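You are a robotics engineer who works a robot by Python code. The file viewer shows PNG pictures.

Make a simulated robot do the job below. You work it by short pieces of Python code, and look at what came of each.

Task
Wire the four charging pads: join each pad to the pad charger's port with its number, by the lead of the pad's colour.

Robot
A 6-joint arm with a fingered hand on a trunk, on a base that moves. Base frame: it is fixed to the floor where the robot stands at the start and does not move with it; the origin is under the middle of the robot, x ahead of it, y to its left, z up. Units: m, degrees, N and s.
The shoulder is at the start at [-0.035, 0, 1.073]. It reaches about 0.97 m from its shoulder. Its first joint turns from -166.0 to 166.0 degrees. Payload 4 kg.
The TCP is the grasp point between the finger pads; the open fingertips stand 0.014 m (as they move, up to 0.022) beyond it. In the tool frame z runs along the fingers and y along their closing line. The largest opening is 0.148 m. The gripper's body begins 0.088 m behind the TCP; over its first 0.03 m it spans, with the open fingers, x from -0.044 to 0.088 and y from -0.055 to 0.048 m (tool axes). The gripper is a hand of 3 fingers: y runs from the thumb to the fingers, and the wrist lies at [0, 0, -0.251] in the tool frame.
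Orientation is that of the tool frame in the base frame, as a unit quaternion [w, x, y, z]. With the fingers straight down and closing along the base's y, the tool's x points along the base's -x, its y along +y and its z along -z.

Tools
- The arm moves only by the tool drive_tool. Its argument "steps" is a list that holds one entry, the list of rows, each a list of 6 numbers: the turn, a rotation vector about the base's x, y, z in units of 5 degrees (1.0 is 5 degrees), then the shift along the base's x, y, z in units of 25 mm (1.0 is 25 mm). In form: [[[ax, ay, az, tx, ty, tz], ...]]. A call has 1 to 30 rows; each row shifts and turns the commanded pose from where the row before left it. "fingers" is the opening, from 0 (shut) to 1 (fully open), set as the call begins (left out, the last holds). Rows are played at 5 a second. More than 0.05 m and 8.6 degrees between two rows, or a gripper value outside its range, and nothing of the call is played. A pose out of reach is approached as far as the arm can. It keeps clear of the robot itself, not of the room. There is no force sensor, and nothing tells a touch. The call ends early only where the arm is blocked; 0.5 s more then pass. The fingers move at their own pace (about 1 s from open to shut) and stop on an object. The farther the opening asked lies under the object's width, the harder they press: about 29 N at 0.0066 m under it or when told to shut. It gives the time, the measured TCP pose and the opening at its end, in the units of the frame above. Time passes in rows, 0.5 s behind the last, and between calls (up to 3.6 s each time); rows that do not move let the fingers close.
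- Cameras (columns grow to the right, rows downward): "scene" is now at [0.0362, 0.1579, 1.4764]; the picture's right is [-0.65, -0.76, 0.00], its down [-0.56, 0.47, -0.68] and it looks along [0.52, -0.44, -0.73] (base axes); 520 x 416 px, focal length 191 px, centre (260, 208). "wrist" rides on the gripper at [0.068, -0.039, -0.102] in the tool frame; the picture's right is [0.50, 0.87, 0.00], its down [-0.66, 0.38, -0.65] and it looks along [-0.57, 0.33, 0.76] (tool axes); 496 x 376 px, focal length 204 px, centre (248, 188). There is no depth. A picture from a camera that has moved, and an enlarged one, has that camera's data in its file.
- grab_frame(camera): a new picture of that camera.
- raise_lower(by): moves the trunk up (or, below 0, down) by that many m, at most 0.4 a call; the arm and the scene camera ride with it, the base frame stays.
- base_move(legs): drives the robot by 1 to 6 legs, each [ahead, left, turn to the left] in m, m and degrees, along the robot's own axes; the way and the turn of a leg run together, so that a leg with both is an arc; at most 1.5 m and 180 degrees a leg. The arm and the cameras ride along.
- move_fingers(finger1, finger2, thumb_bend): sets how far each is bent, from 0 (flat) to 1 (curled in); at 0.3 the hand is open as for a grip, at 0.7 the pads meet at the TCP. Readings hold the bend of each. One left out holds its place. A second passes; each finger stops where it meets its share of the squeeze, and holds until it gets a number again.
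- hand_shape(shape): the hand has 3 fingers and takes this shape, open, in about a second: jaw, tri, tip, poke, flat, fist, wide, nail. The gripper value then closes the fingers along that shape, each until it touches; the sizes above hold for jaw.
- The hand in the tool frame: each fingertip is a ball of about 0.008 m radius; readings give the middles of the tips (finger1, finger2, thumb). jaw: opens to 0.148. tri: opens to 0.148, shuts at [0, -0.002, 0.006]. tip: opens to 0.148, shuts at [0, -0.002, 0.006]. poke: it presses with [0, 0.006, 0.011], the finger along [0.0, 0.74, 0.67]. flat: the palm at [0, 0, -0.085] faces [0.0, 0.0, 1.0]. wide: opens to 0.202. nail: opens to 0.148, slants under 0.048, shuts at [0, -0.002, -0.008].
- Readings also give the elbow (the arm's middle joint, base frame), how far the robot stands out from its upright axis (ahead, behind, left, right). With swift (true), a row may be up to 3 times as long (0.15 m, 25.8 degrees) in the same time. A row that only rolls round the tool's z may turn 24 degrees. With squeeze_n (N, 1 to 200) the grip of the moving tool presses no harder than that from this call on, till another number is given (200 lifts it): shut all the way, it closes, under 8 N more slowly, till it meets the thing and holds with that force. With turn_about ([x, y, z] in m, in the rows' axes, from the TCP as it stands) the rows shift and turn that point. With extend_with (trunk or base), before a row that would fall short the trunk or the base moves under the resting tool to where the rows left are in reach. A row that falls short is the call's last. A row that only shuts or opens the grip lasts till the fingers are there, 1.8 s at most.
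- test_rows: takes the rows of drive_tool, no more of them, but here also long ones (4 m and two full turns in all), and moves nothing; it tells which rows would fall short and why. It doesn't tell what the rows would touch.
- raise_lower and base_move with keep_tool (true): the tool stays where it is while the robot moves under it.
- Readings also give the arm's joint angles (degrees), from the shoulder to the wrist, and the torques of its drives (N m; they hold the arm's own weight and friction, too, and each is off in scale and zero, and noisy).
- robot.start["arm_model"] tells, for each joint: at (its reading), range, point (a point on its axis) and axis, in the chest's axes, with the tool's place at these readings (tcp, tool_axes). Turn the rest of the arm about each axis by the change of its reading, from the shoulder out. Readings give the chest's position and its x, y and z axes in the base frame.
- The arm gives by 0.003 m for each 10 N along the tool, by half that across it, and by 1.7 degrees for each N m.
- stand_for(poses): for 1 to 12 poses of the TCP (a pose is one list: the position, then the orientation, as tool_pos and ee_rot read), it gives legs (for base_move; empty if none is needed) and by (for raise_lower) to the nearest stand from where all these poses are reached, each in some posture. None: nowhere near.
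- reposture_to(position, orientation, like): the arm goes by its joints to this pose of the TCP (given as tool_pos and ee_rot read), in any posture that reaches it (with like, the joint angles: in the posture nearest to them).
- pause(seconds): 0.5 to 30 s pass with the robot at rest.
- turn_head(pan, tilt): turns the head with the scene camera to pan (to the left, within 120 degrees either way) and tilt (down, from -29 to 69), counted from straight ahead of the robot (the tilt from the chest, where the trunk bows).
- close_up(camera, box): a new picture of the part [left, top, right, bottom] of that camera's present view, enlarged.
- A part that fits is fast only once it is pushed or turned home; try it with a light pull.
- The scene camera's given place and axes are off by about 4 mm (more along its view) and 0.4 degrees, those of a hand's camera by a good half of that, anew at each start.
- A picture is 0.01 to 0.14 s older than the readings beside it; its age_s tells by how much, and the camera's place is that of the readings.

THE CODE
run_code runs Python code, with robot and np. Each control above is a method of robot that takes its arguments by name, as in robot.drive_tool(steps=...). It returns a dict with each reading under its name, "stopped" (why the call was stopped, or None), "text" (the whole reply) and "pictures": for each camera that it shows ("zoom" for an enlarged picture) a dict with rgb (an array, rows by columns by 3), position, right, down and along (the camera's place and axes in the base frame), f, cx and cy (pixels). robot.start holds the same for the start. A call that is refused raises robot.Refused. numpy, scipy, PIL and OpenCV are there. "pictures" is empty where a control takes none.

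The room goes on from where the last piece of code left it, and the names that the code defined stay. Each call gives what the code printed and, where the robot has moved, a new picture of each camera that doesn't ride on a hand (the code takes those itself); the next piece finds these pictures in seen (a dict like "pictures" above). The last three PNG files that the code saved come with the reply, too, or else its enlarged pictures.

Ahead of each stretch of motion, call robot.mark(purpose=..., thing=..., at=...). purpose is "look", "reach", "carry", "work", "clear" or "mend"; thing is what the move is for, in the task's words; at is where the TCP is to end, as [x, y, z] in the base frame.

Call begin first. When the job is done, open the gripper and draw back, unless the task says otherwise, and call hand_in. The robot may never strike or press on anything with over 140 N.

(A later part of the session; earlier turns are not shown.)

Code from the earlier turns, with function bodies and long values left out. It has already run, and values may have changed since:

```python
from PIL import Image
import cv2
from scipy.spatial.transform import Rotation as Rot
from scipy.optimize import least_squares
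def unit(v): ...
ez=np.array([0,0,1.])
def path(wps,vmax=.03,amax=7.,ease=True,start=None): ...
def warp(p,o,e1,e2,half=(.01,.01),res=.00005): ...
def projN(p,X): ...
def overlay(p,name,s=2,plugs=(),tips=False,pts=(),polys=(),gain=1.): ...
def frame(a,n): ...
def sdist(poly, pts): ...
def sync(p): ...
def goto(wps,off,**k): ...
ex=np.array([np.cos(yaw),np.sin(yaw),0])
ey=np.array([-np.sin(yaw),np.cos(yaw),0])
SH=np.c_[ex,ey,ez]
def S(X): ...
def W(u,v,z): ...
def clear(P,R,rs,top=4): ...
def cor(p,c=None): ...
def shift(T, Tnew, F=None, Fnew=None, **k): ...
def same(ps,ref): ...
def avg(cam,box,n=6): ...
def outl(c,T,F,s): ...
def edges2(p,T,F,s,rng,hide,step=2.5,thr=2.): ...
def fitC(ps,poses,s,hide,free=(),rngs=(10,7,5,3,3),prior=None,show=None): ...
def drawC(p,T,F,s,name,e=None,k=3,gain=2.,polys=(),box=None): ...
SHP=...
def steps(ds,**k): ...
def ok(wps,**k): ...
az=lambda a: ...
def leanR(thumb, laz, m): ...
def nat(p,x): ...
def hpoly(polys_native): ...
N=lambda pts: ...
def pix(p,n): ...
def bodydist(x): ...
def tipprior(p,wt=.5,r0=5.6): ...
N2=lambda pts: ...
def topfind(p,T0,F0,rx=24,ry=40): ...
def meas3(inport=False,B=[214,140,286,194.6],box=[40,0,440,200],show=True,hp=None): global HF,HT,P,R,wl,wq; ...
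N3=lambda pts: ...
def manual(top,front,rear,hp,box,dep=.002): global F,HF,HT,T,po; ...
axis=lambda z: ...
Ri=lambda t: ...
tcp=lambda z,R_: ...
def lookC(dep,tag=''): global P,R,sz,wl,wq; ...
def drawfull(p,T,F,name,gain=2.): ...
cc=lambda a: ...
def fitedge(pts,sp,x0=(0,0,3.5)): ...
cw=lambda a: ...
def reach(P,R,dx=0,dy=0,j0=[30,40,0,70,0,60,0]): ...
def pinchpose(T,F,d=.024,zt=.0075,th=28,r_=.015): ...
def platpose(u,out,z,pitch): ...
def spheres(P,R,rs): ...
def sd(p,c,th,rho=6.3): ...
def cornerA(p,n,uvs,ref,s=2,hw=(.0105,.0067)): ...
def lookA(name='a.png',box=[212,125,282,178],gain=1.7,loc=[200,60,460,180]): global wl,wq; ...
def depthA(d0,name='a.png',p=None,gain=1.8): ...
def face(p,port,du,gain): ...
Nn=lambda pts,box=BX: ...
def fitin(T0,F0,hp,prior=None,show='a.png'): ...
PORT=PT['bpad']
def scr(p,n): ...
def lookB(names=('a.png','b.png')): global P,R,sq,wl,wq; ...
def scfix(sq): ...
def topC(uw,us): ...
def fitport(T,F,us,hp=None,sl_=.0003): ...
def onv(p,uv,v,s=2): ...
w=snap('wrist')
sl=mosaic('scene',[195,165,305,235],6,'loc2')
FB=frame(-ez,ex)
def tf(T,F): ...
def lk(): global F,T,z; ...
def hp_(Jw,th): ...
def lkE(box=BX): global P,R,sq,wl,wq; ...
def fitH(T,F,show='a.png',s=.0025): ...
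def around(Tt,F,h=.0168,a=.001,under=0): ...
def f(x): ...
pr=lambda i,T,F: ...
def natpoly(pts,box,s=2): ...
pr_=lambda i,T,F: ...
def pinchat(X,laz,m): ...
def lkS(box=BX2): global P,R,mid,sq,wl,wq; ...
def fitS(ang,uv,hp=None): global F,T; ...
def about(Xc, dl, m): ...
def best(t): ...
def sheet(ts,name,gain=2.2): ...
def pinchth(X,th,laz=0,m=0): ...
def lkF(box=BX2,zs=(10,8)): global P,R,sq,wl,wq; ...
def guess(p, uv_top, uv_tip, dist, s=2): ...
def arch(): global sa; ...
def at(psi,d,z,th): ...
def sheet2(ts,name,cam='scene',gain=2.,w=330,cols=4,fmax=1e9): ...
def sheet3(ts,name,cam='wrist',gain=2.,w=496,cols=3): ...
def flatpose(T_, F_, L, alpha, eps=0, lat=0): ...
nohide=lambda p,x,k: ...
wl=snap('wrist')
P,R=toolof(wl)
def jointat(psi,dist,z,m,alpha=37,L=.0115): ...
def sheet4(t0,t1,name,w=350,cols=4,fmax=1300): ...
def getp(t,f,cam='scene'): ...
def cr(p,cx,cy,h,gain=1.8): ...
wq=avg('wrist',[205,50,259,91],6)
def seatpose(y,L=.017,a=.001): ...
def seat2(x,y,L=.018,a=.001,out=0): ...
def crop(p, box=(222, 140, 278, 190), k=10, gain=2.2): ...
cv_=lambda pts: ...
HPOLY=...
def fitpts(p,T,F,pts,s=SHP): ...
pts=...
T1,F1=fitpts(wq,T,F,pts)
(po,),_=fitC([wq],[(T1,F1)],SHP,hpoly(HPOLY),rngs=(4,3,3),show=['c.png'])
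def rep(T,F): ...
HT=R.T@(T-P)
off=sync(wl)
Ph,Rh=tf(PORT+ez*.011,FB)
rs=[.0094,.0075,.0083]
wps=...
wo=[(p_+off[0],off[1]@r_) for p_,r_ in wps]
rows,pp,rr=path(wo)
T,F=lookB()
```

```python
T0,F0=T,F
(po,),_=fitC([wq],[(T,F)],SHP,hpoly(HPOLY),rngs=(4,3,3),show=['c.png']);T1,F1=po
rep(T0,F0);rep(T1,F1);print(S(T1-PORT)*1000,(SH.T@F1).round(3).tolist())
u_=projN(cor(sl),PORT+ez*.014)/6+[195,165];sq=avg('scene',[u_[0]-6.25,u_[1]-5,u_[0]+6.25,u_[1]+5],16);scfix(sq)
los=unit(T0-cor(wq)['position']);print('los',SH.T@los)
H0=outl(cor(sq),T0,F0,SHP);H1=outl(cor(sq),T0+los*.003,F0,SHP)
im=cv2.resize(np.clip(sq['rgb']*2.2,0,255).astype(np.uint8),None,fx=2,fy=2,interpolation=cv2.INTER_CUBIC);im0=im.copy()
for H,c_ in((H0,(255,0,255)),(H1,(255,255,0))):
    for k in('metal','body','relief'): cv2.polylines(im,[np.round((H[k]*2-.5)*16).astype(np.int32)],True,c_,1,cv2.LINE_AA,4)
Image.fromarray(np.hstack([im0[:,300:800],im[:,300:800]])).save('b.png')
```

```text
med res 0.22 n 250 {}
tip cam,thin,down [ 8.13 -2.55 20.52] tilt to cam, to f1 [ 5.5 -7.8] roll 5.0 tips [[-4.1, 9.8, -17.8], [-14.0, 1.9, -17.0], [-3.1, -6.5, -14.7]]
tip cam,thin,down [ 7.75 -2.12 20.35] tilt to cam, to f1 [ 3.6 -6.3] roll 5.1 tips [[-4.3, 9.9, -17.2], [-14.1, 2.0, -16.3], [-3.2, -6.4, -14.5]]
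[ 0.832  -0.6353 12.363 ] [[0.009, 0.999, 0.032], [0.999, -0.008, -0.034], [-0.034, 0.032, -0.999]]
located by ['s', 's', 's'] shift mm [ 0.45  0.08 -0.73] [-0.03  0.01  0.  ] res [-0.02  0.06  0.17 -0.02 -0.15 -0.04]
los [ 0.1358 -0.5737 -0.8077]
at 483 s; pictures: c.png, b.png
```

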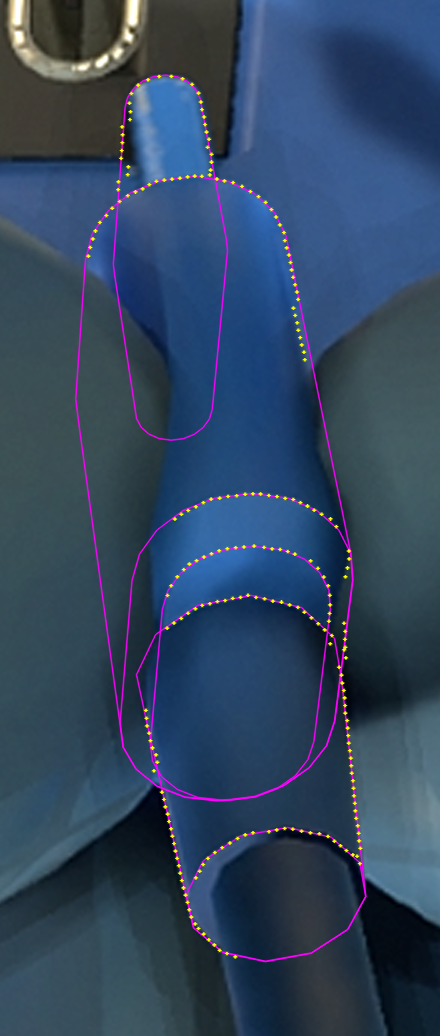

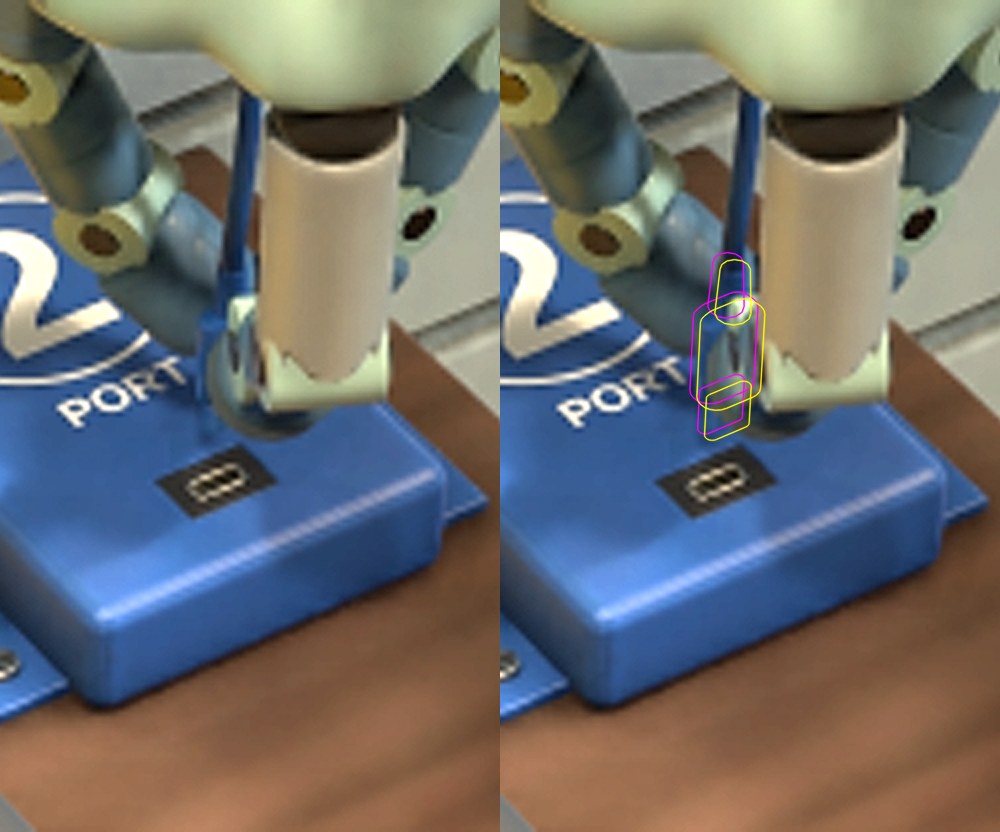

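```python
T,F=T1,F1;HT=R.T@(T-P);HF=R.T@F
def side(sq,T,F,los,bs=(0,.002,.004),k=6,gain=2.4,name='b.png',parts=('metal','body','relief')):
    c=cor(sq);a=np.concatenate(list(outl(c,T,F,SHP).values()));lo=(a.min(0)-22).astype(int);hi=(a.max(0)+[12,32]).astype(int)
    im0=cv2.resize(np.clip(sq['rgb']*gain,0,255).astype(np.uint8),None,fx=k,fy=k,interpolation=cv2.INTER_CUBIC);out=[im0[lo[1]*k:hi[1]*k,lo[0]*k:hi[0]*k]]
    for b in bs:
        im=im0.copy();H=outl(c,T+los*b,F,SHP)
        for kk in parts: cv2.polylines(im,[np.round((H[kk]*k-.5)*16).astype(np.int32)],True,(255,255,0),1,cv2.LINE_AA,4)
        im=im[lo[1]*k:hi[1]*k,lo[0]*k:hi[0]*k].copy();cv2.putText(im,str(b*1000),(5,20),0,.7,(255,255,255),1);out.append(im)
    Image.fromarray(np.hstack(out)).save(name)
side(sq,T,F,los)
```

```text
at 483 s; pictures: b.png
```

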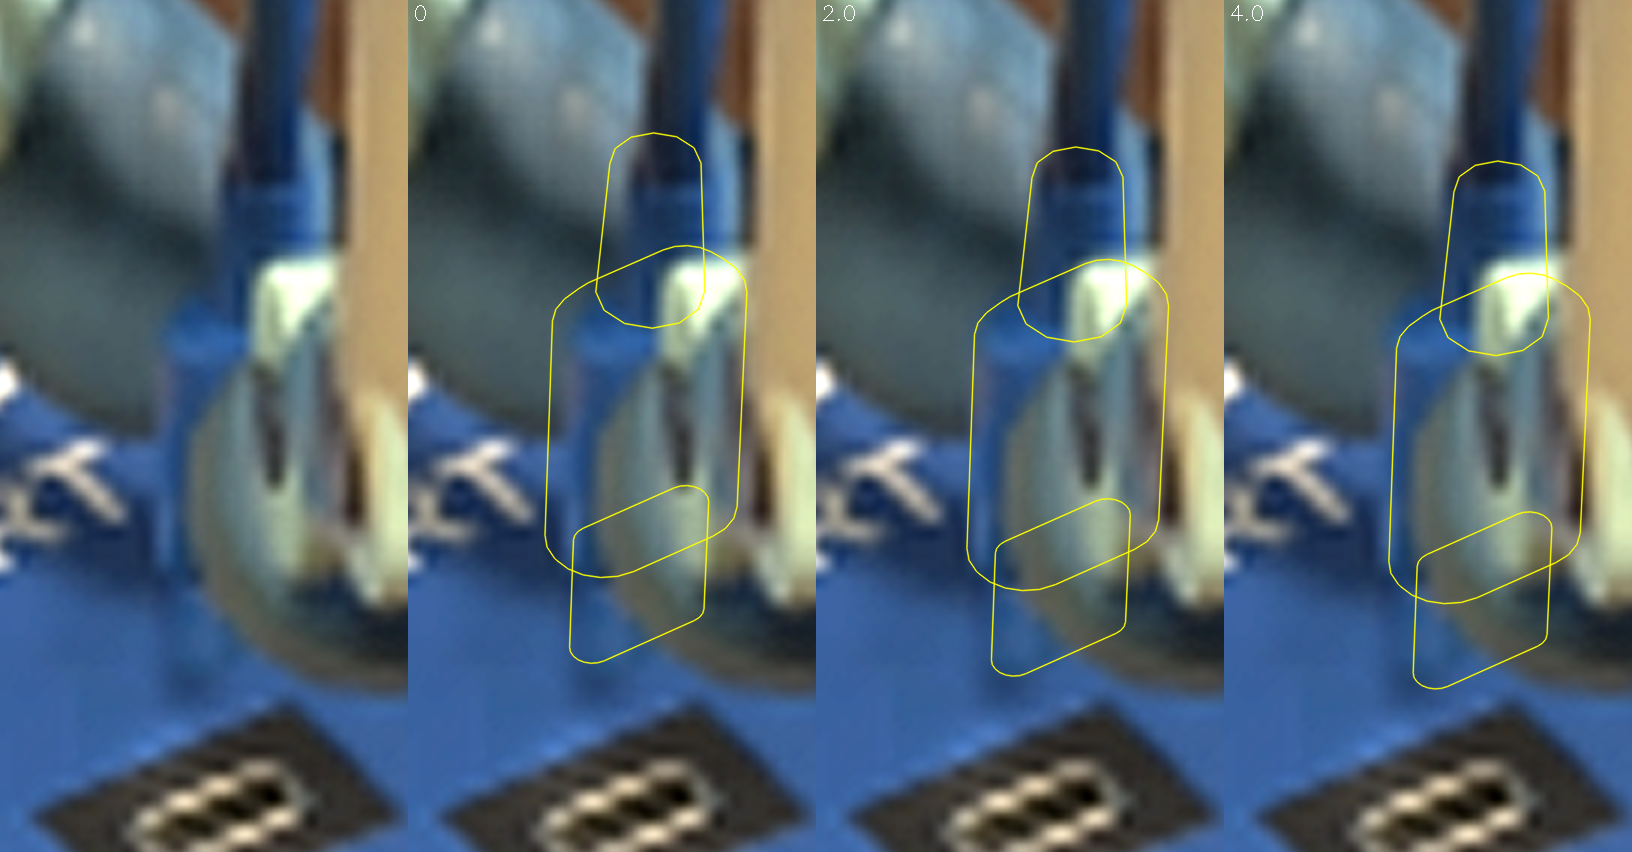

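```python
u_=nat(wl,projN(cor(wl),PORT));print(u_)
z=avg('wrist',[u_[0]-16,u_[1]-12,u_[0]+16,u_[1]+12.2],8);same([z],wl)
def ringview(z,name='a.png',gain=2.5,extra=()):
    res=.00002;im=warp(z,PORT,ex,-ey,(.006,.008),res);im=np.clip(im*gain,0,255).astype(np.uint8).copy();h,w_=im.shape[:2]
    for k in range(-7,8):
        x=int(w_/2+k*.001/res);y=int(h/2+k*.001/res)
        cv2.line(im,(x,0),(x,12+12*(k==0)),(255,255,0),1);cv2.line(im,(0,y),(12+12*(k==0),y),(255,255,0),1)
    for X,c_ in extra:
        d=np.array([S(x-PORT) for x in X]);uv=np.c_[w_/2+d[:,0]/res,h/2-d[:,1]/res];cv2.polylines(im,[np.round((uv-.5)*16).astype(np.int32)],True,c_,1,cv2.LINE_AA,4)
    Image.fromarray(im).save(name);return im
im=ringview(z); print(im.shape)
```

```text
[239.6792 138.737 ]
(800, 600, 3)
at 483 s; pictures: a.png
```

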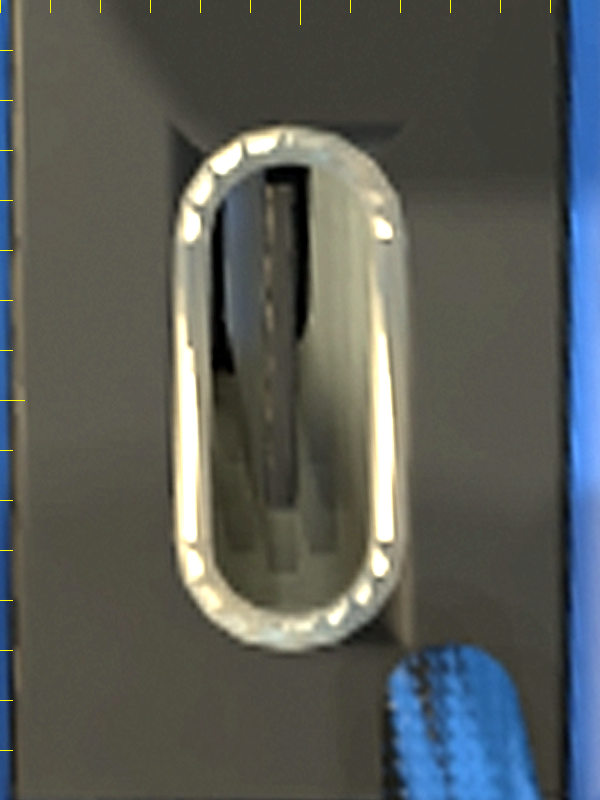

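```python
SLOT=PORT+ex*-.00021+ey*.00024
def aimof(T):
    c=cor(wq)['position'];l=unit(T-c);return T+l*(SLOT[2]-T[2])/l[2],l
def stad(w_=8.25e-3,t_=2.4e-3,n=12):
    r=t_/2;a=np.linspace(-np.pi/2,np.pi/2,n);h=np.c_[w_/2-r+r*np.cos(a),r*np.sin(a),0*a];return np.r_[h,-h]
def lk2(fit=True):
    global T,F,z,los,HT,HF,wq,wl,P,R,sq
    T0,F0=lookB()
    if fit:
        (po,),_=fitC([wq],[(T0,F0)],SHP,hpoly(HPOLY),rngs=(5,3,3),show=['c.png']);T,F=po;rep(T,F)
    else: T,F=T0,F0
    a,los=aimof(T);print('raw',(S(T-PORT)*1000).round(2),'aim-slot',(S(a-SLOT)*1000).round(2),'held aim',(S(aimof(T0)[0]-SLOT)*1000).round(2),(SH.T@F).round(3).tolist())
    u_=nat(wl,projN(cor(wl),PORT));z=avg('wrist',[u_[0]-16,u_[1]-12,u_[0]+16,u_[1]+12.2],8);same([z],wl)
    ringview(z,extra=[([aimof(T+F@x)[0] for x in stad()],(255,0,255)),([SLOT+FB@x for x in stad(8.9e-3,3.16e-3)],(0,255,255))])
Pn,Rn=tf(SLOT,FB);camn=Pn+Rn@(R.T@(cor(wq)['position']-P));losn=unit(SLOT-camn);print(SH.T@losn)
Tn=SLOT-losn*.0062
robot.mark(purpose='work',thing='blue lead, plug into the blue pad',at=[float(x) for x in tf(Tn,FB)[0]])
shift(T,Tn,F,FB,vmax=.004)
lk2()
```

```text
[ 0.1175 -0.5468 -0.829 ]
rows 3 t 483.6 pos [ 0.7042 -0.4418  0.8481] err mm [ 0.3 -0.8 -1.9] deg [ 0.02 -0.38  0.01] j [31.2, 53.8, 0.0, 53.5, 5.8, 57.1, -0.5] tq [3.31, -25.0, 0.26, -7.53, 0.13, -0.2, -0.05] bend [0.7, 0.71, 0.69] tips [[0.006, 0.0072, 0.0047], [-0.0063, 0.0041, 0.0052], [0.0, -0.0083, 0.0054]]
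located by ['bs1', 'bs2', 'port', 'ys2'] shift mm [-0.01  0.49  2.19] [-0.04  0.1   0.04] res [-0.05 -0.12 -0.06 -0.06  0.17  0.17 -0.03  0.03]
located by ['bs1', 'bs2', 'port', 'ys', 'ys2'] shift mm [-0.01  0.52  2.29] [-0.04  0.11  0.01] res [-0.05 -0.02 -0.06 -0.07  0.15  0.15  0.02 -0.07 -0.04  0.04]
[('bs1', 0.82), ('bs2', 0.95), ('port', 0.9), ('two', 0.53, 'no'), ('ys', 0.69), ('ys2', 0.91)]
tip-port if the grip is unchanged [-0.3435  4.4552  4.5338] [[0.0, 1.0, -0.002], [1.0, -0.0, 0.0], [0.0, -0.002, -1.0]]
med res 0.24 n 250 {}
tip cam,thin,down [ 7.65 -2.01 20.52] tilt to cam, to f1 [ 3.6 -6.1] roll 4.2 tips [[-4.3, 9.8, -17.3], [-14.1, 1.7, -16.4], [-3.0, -6.6, -14.7]]
raw [-0.2   4.35  4.38] aim-slot [0.62 1.23 0.  ] held aim [0.5  1.23 0.  ] [[-0.016, 1.0, 0.003], [1.0, 0.016, 0.001], [0.001, 0.003, -1.0]]
at 484 s; pictures: scene, b.png, c.png, a.png
```

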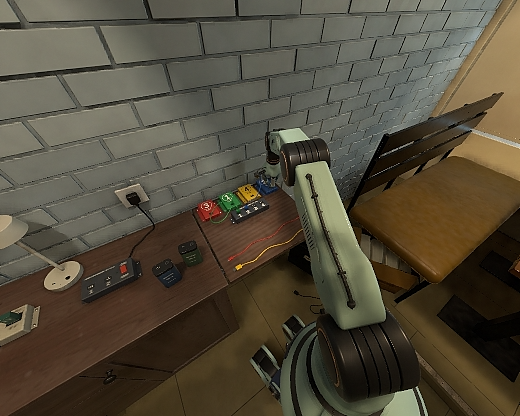

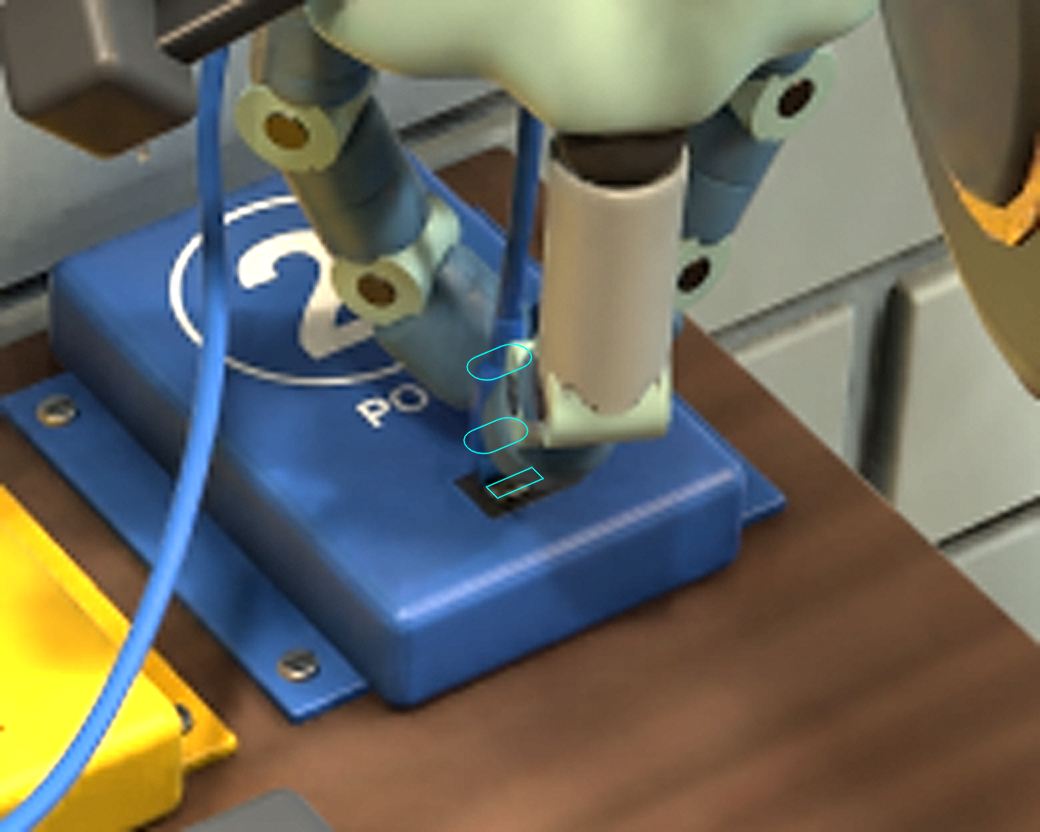

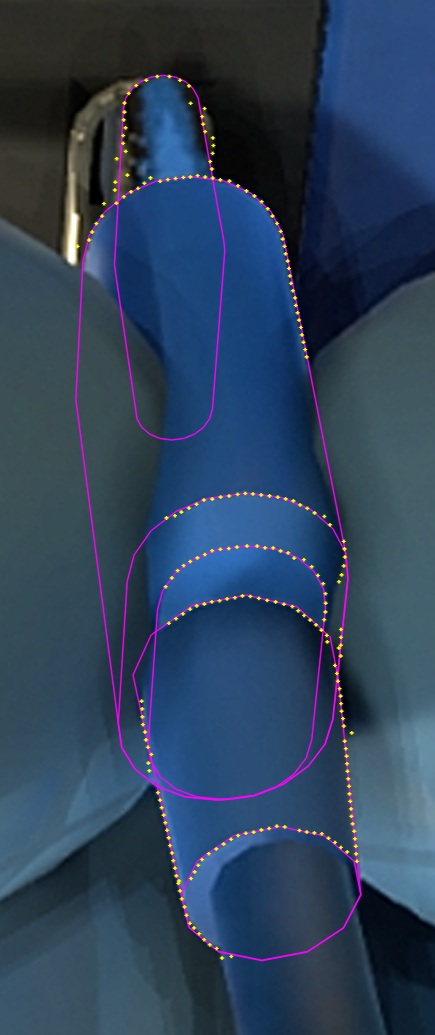

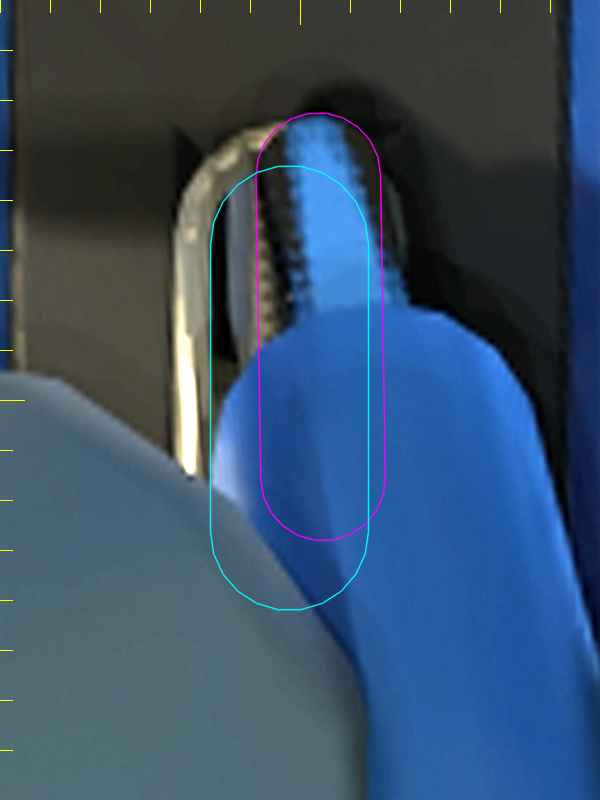

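```python
def mv(du,dv,dz,n=1,**k): return steps([(ex*du+ey*dv+ez*dz)*.001/n]*n,**k)
mv(-.49,-1.85,-.8)
lk2()
```

```text
None t 484.1 [0.7045, -0.445, 0.849] tq [2.73, -24.07, 0.04, -7.6, 0.08, -0.15, -0.03] tips [[0.006, 0.0072, 0.0047], [-0.0063, 0.0041, 0.0052], [0.0, -0.0083, 0.0054]]
located by ['bs2', 'port', 'ys2'] shift mm [-0.82  0.59  0.84] [-0.01  0.11  0.14] res [-0.07 -0.09  0.09  0.12 -0.   -0.01]
located by ['bs2', 'port', 'ys2'] shift mm [-0.83  0.59  0.85] [-0.    0.1   0.13] res [-0.07 -0.09  0.08  0.12  0.   -0.01]
[('bs1', 0.41, 'no'), ('bs2', 0.96), ('port', 0.98), ('two', 0.51, 'no'), ('ys2', 0.93)]
tip-port if the grip is unchanged [-0.3862  2.0384  4.5922] [[-0.001, 1.0, 0.0], [1.0, 0.001, 0.001], [0.001, 0.0, -1.0]]
med res 0.24 n 248 {}
tip cam,thin,down [ 7.72 -2.08 20.42] tilt to cam, to f1 [ 3.6 -6.2] roll 5.1 tips [[-4.2, 9.9, -17.2], [-14.1, 2.0, -16.3], [-3.2, -6.5, -14.6]]
raw [-0.33  2.    4.52] aim-slot [ 0.52 -1.21  0.  ] held aim [ 0.48 -1.22  0.  ] [[-0.0, 1.0, 0.002], [1.0, 0.0, 0.001], [0.001, 0.002, -1.0]]
at 484 s; pictures: scene, b.png, c.png, a.png
```

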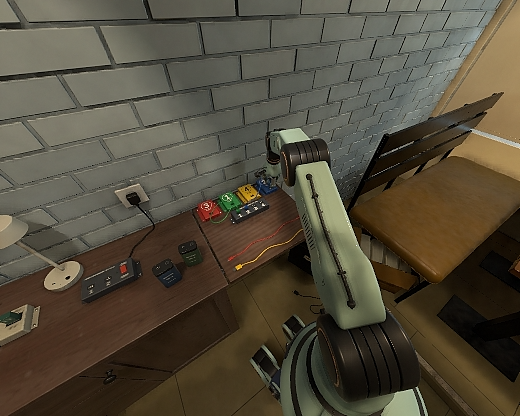

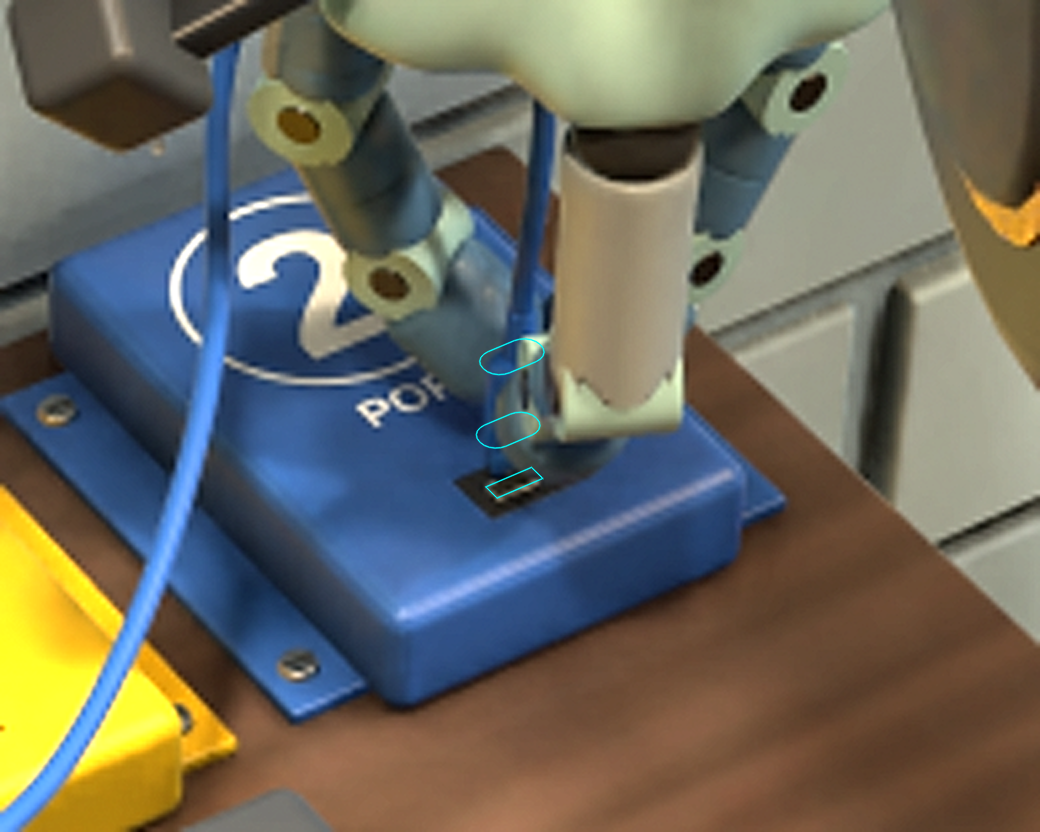

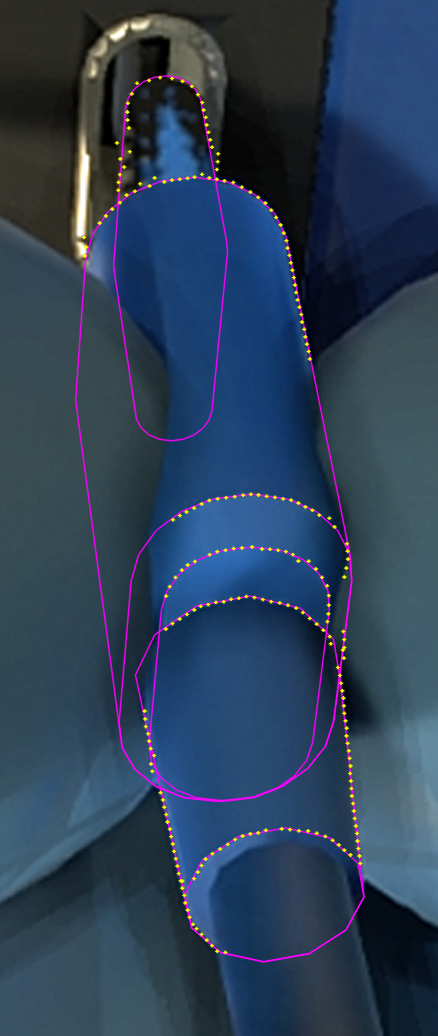

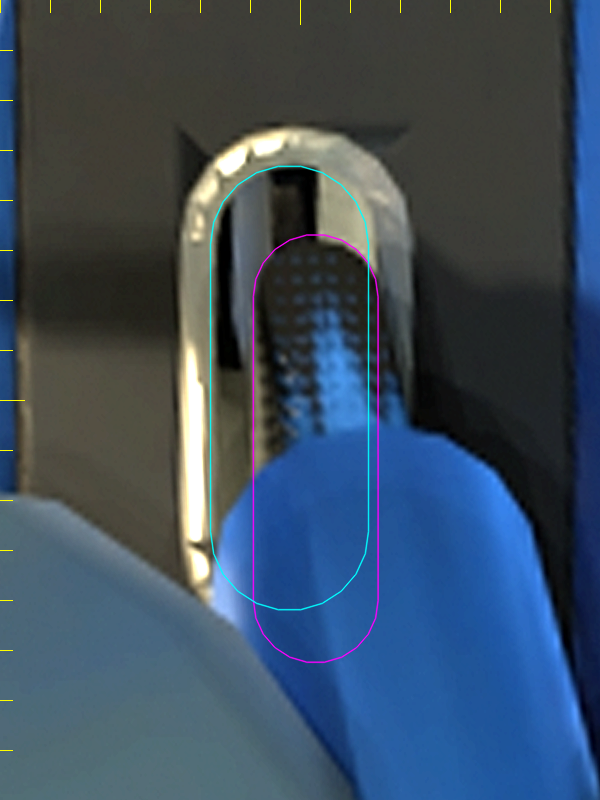

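```python
mv(-.1,0,-3.2,2)
lk2()
```

```text
None t 484.8 [0.7044, -0.4438, 0.8455] tq [3.01, -23.05, 0.34, -6.69, 0.07, -0.09, 0.01] tips [[0.006, 0.0072, 0.0047], [-0.0063, 0.0041, 0.0052], [0.0, -0.0083, 0.0054]]
located by ['bs1', 'bs2', 'port', 'ys2'] shift mm [0.44 0.35 0.85] [-0.04  0.11  0.01] res [-0.05 -0.14 -0.06 -0.05  0.18  0.17 -0.04  0.03]
located by ['bs1', 'bs2', 'port', 'ys2'] shift mm [0.41 0.3  0.86] [-0.04  0.1   0.03] res [-0.05 -0.11 -0.06 -0.05  0.17  0.15 -0.03  0.03]
[('bs1', 0.66), ('bs2', 0.95), ('port', 0.94), ('two', 0.54, 'no'), ('ys2', 0.91)]
tip-port if the grip is unchanged [-1.3169  2.4868  1.6535] [[-0.001, 1.0, 0.001], [1.0, 0.001, 0.003], [0.003, 0.001, -1.0]]
med res 0.3 n 251 {}
tip cam,thin,down [ 7.5  -1.42 20.09] tilt to cam, to f1 [ 3.3 -4.6] roll 7.0 tips [[-3.8, 9.9, -16.5], [-14.0, 2.2, -15.8], [-3.3, -6.6, -14.3]]
raw [-0.63  2.32  2.  ] aim-slot [-0.12  0.76  0.  ] held aim [-0.87  1.16  0.  ] [[0.032, 0.999, 0.031], [0.999, -0.032, -0.0], [0.001, 0.031, -1.0]]
at 485 s; pictures: scene, b.png, c.png, a.png
```

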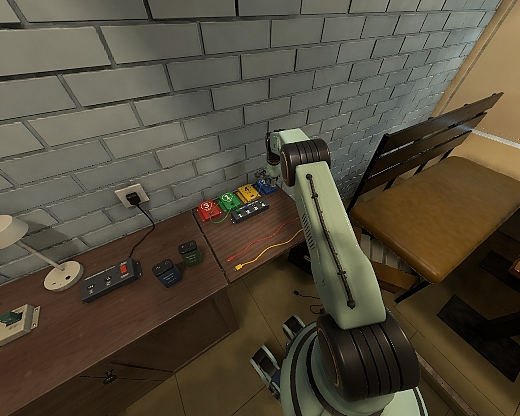

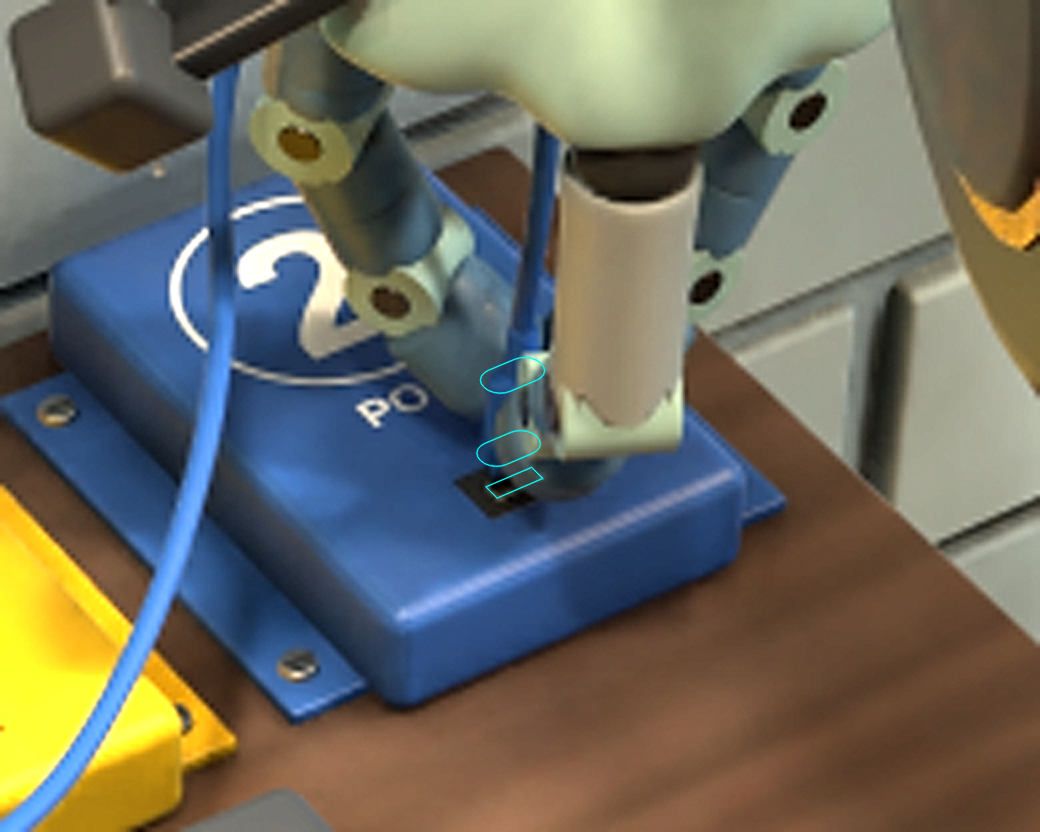

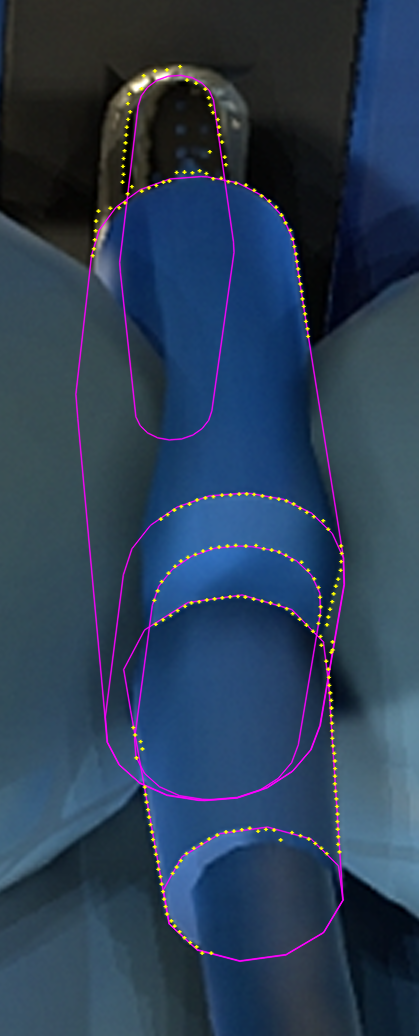

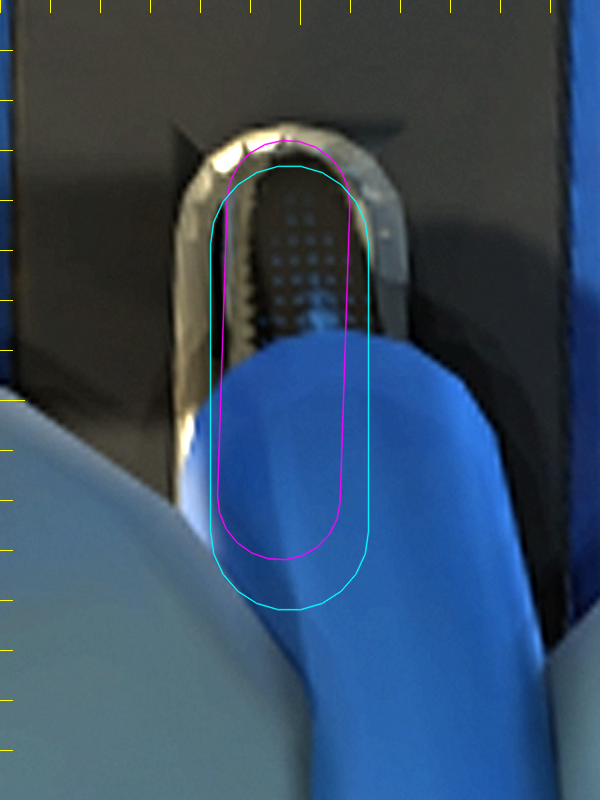

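```python
mv(.6,-.7,-.8,1)
lk2()
```

```text
None t 485.3 [0.7035, -0.4444, 0.8463] tq [3.06, -23.47, 0.16, -6.73, 0.09, -0.19, 0.0] tips [[0.006, 0.0072, 0.0047], [-0.0063, 0.0041, 0.0052], [0.0, -0.0083, 0.0054]]
located by ['bs1', 'bs2', 'port', 'ys2'] shift mm [0.03 0.49 1.12] [-0.04  0.11  0.03] res [-0.05 -0.12 -0.05 -0.07  0.17  0.16 -0.04  0.04]
located by ['bs1', 'bs2', 'port', 'ys2'] shift mm [-0.02  0.45  1.16] [-0.03  0.1   0.05] res [-0.06 -0.09 -0.05 -0.06  0.16  0.13 -0.03  0.04]
[('bs1', 0.7), ('bs2', 0.94), ('port', 0.92), ('two', 0.54, 'no'), ('ys2', 0.92)]
tip-port if the grip is unchanged [-0.3475  1.7831  1.4366] [[-0.001, 1.0, -0.0], [1.0, 0.001, 0.002], [0.002, -0.0, -1.0]]
med res 0.35 n 198 {}
tip cam,thin,down [ 7.95 -1.92 19.22] tilt to cam, to f1 [ 2.3 -6.2] roll 3.5 tips [[-5.2, 9.8, -15.9], [-14.8, 1.6, -14.8], [-3.6, -6.5, -13.3]]
raw [-0.29  2.06  2.57] aim-slot [0.29 0.12 0.  ] held aim [0.07 0.6  0.  ] [[-0.026, 1.0, 0.005], [0.999, 0.026, -0.021], [-0.021, 0.004, -1.0]]
at 485 s; pictures: scene, b.png, c.png, a.png
```

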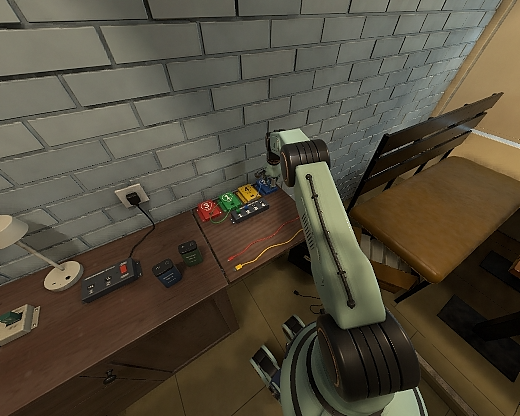

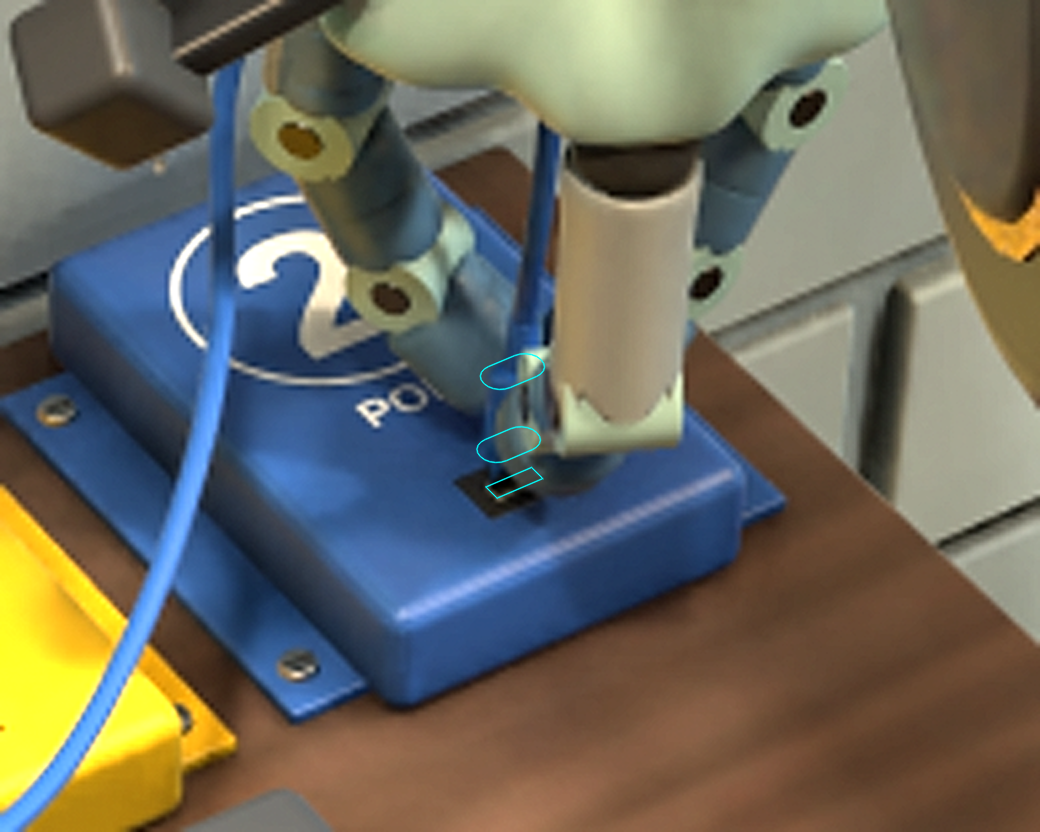

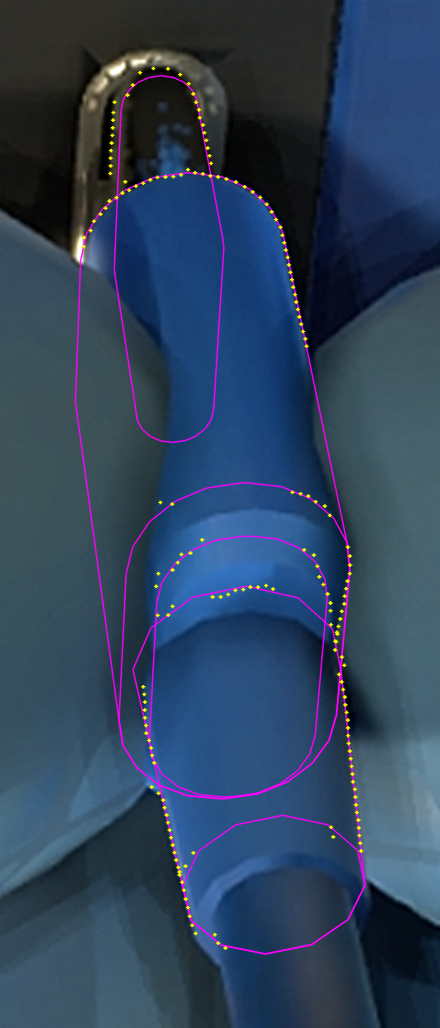

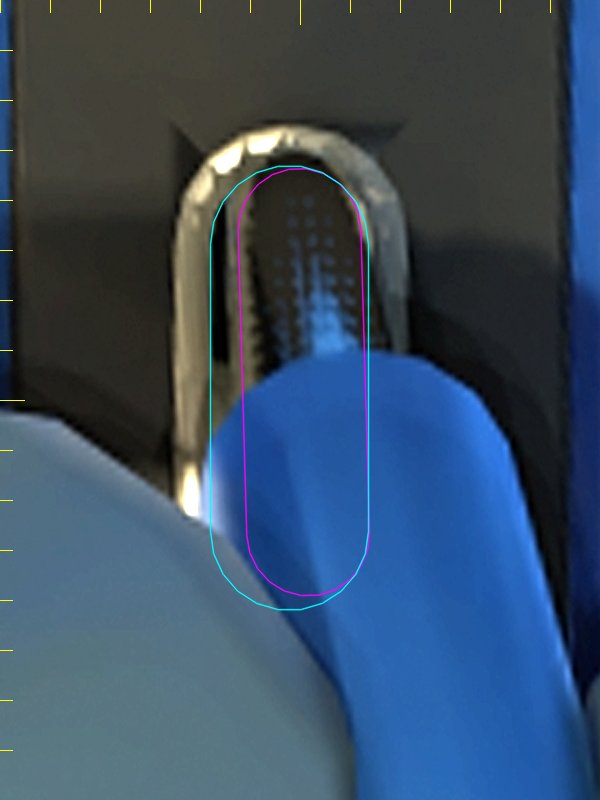

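```python
def refit(T,F,rngs=(12,8,5,3,3),nometal=False,show='c.png'):
    hid=hpoly(HPOLY)
    best=None
    for a in (-4,0,4):
        Q=Rot.from_rotvec(F[:,1]*np.radians(a)).as_matrix();C=T-F[:,2]*.006
        (po,),_=fitC([wq],[(C+Q@F[:,2]*.006,Q@F)],SHP,(lambda p,x,k:hid(p,x,k)|(k=='metal')) if nometal else hid,rngs=rngs)
        E=edges2(wq,*po,SHP,3,hid);H=outl(cor(wq),*po,SHP);sc_=sum((np.abs(sdist(H[k],E[k]))<.7).sum() for k in H if len(E[k]))
        if best is None or sc_>best[0]: best=(sc_,po,E)
    drawC(wq,*best[1],SHP,show,best[2]);print('score',best[0]);return best[1]
T,F=refit(P+R@HT,R@HF,rngs=(6,4,3),nometal=True);rep(T,F);print(S(T-PORT)*1000,(SH.T@F).round(3).tolist())
HT=R.T@(T-P);HF=R.T@F
mv(-.1,-.5,1.6,1)
lk2()
```

```text
med res 0.39 n 182 {}
med res 0.27 n 172 {}
med res 0.18 n 224 {}
score 194
tip cam,thin,down [ 8.28 -2.12 19.69] tilt to cam, to f1 [ 5.7 -6.8] roll 5.3 tips [[-4.3, 9.9, -16.8], [-14.1, 1.9, -16.2], [-3.3, -6.5, -13.9]]
[-0.4597  2.3456  2.0606] [[-0.0, 1.0, -0.012], [0.999, 0.001, 0.037], [0.037, -0.012, -0.999]]
None t 485.6 [0.7033, -0.4443, 0.8465] tq [2.82, -24.41, 0.0, -6.91, 0.06, -0.2, -0.04] tips [[0.006, 0.0072, 0.0047], [-0.0063, 0.0041, 0.0052], [0.0, -0.0083, 0.0054]]
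located by ['bs1', 'bs2', 'port', 'ys2'] shift mm [0.02 0.4  1.04] [-0.04  0.11  0.03] res [-0.05 -0.13 -0.05 -0.06  0.18  0.16 -0.04  0.04]
located by ['bs1', 'bs2', 'port', 'ys2'] shift mm [-0.04  0.36  1.07] [-0.03  0.1   0.04] res [-0.06 -0.09 -0.06 -0.06  0.17  0.13 -0.03  0.03]
[('bs1', 0.64), ('bs2', 0.94), ('port', 0.95), ('two', 0.54, 'no'), ('ys2', 0.92)]
tip-port if the grip is unchanged [-0.6353  2.3657  2.2505] [[-0.0, 1.0, -0.013], [0.999, 0.001, 0.037], [0.037, -0.013, -0.999]]
med res 0.24 n 261 {}
tip cam,thin,down [ 8.28 -2.05 19.83] tilt to cam, to f1 [ 5.4 -6.5] roll 6.0 tips [[-4.2, 9.9, -16.9], [-14.2, 2.1, -16.2], [-3.4, -6.5, -14.1]]
raw [-0.55  2.36  2.11] aim-slot [-0.04  0.74  0.  ] held aim [-0.11  0.65  0.  ] [[0.012, 1.0, -0.007], [0.999, -0.012, 0.033], [0.033, -0.007, -0.999]]
at 486 s; pictures: scene, b.png, c.png, a.png
```

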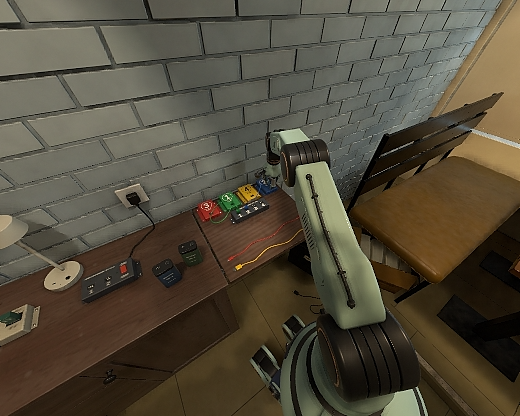

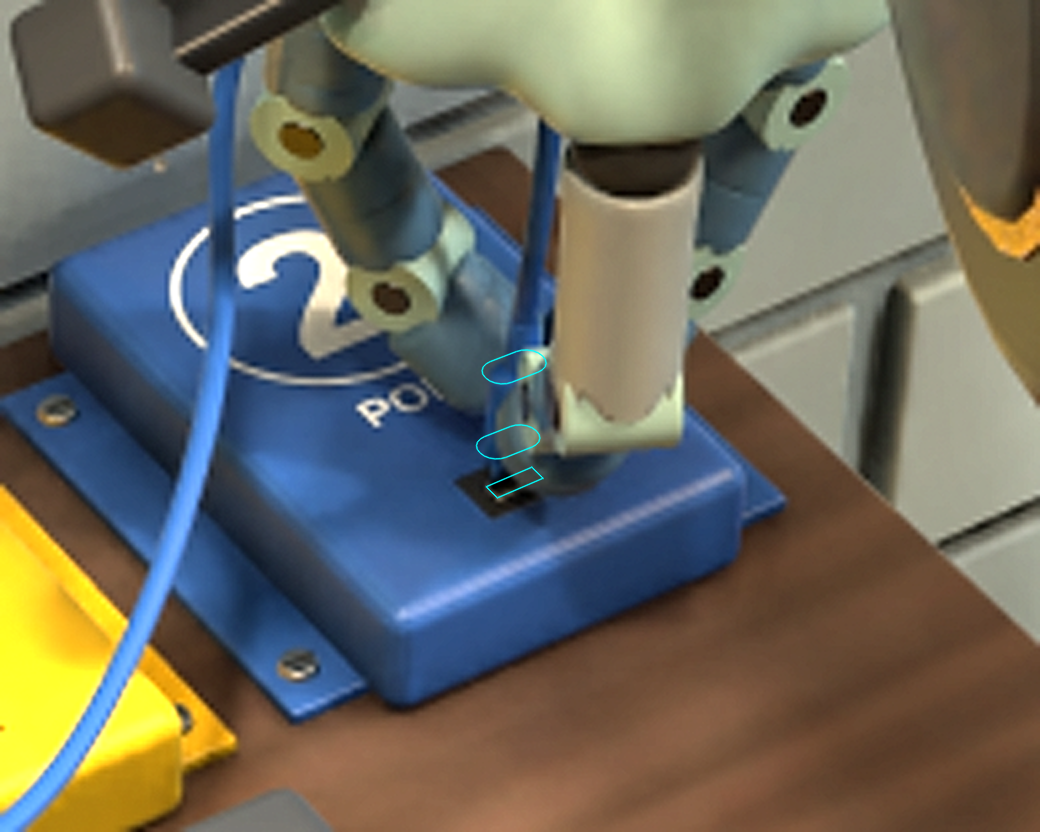

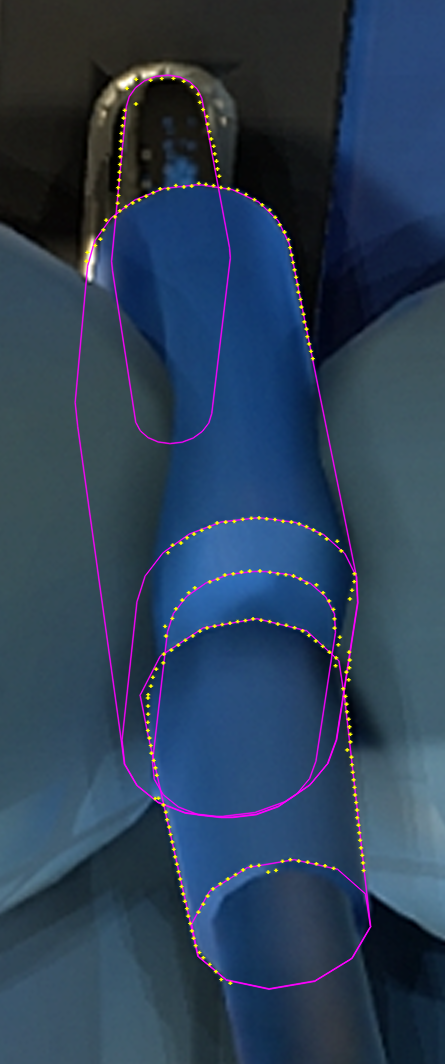

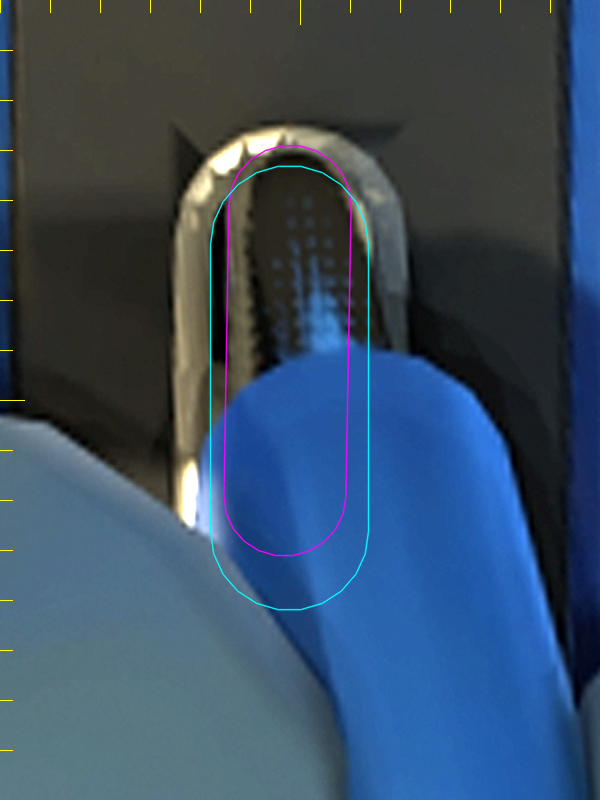

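```python
HT=R.T@(T-P);HF=R.T@F
Fn=Rot.from_rotvec(ex*np.radians(-.7)).as_matrix()@FB;print((SH.T@Fn).round(3))
shift(T,T+(ey*-.75+ez*.7)*.001,F,Fn)
lk2()
```

```text
[[ 0.     1.    -0.   ]
 [ 1.     0.    -0.012]
 [-0.012 -0.    -1.   ]]
rows 1 t 486.3 pos [ 0.7053 -0.4448  0.8469] err mm [ 1.9 -1.  -0.9] deg [ 0.13 -0.12 -0.27] j [30.6, 53.1, 0.0, 55.3, 3.2, 54.7, 0.7] tq [2.83, -24.49, 0.19, -7.04, -0.05, -0.4, 0.03] bend [0.7, 0.71, 0.69] tips [[0.006, 0.0072, 0.0047], [-0.0063, 0.0041, 0.0052], [0.0, -0.0083, 0.0054]]
located by ['bs1', 'bs2', 'port', 'two', 'ys2'] shift mm [-0.09 -0.3   1.1 ] [-0.1   0.13  0.03] res [-0.03 -0.16 -0.08 -0.11  0.14  0.14  0.1   0.1  -0.08  0.05]
located by ['bs1', 'bs2', 'port', 'two', 'ys2'] shift mm [-0.12 -0.33  1.09] [-0.09  0.12  0.02] res [-0.03 -0.14 -0.07 -0.1   0.14  0.11  0.07  0.1  -0.07  0.04]
[('bs1', 0.91), ('bs2', 0.96), ('port', 0.74), ('two', 0.63), ('ys2', 0.89)]
tip-port if the grip is unchanged [-0.7093  1.0389  3.1509] [[0.004, 1.0, -0.004], [1.0, -0.004, -0.012], [-0.012, -0.004, -1.0]]
med res 0.24 n 256 {}
tip cam,thin,down [ 8.71 -1.8  20.02] tilt to cam, to f1 [ 6.8 -5.9] roll 5.4 tips [[-4.3, 9.8, -17.1], [-14.2, 1.8, -16.8], [-3.4, -6.6, -14.4]]
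raw [-0.48  1.47  2.95] aim-slot [ 0.19 -0.88  0.  ] held aim [-0.01 -1.47  0.  ] [[-0.01, 1.0, 0.005], [1.0, 0.01, 0.014], [0.014, 0.005, -1.0]]
at 486 s; pictures: scene, b.png, c.png, a.png
```

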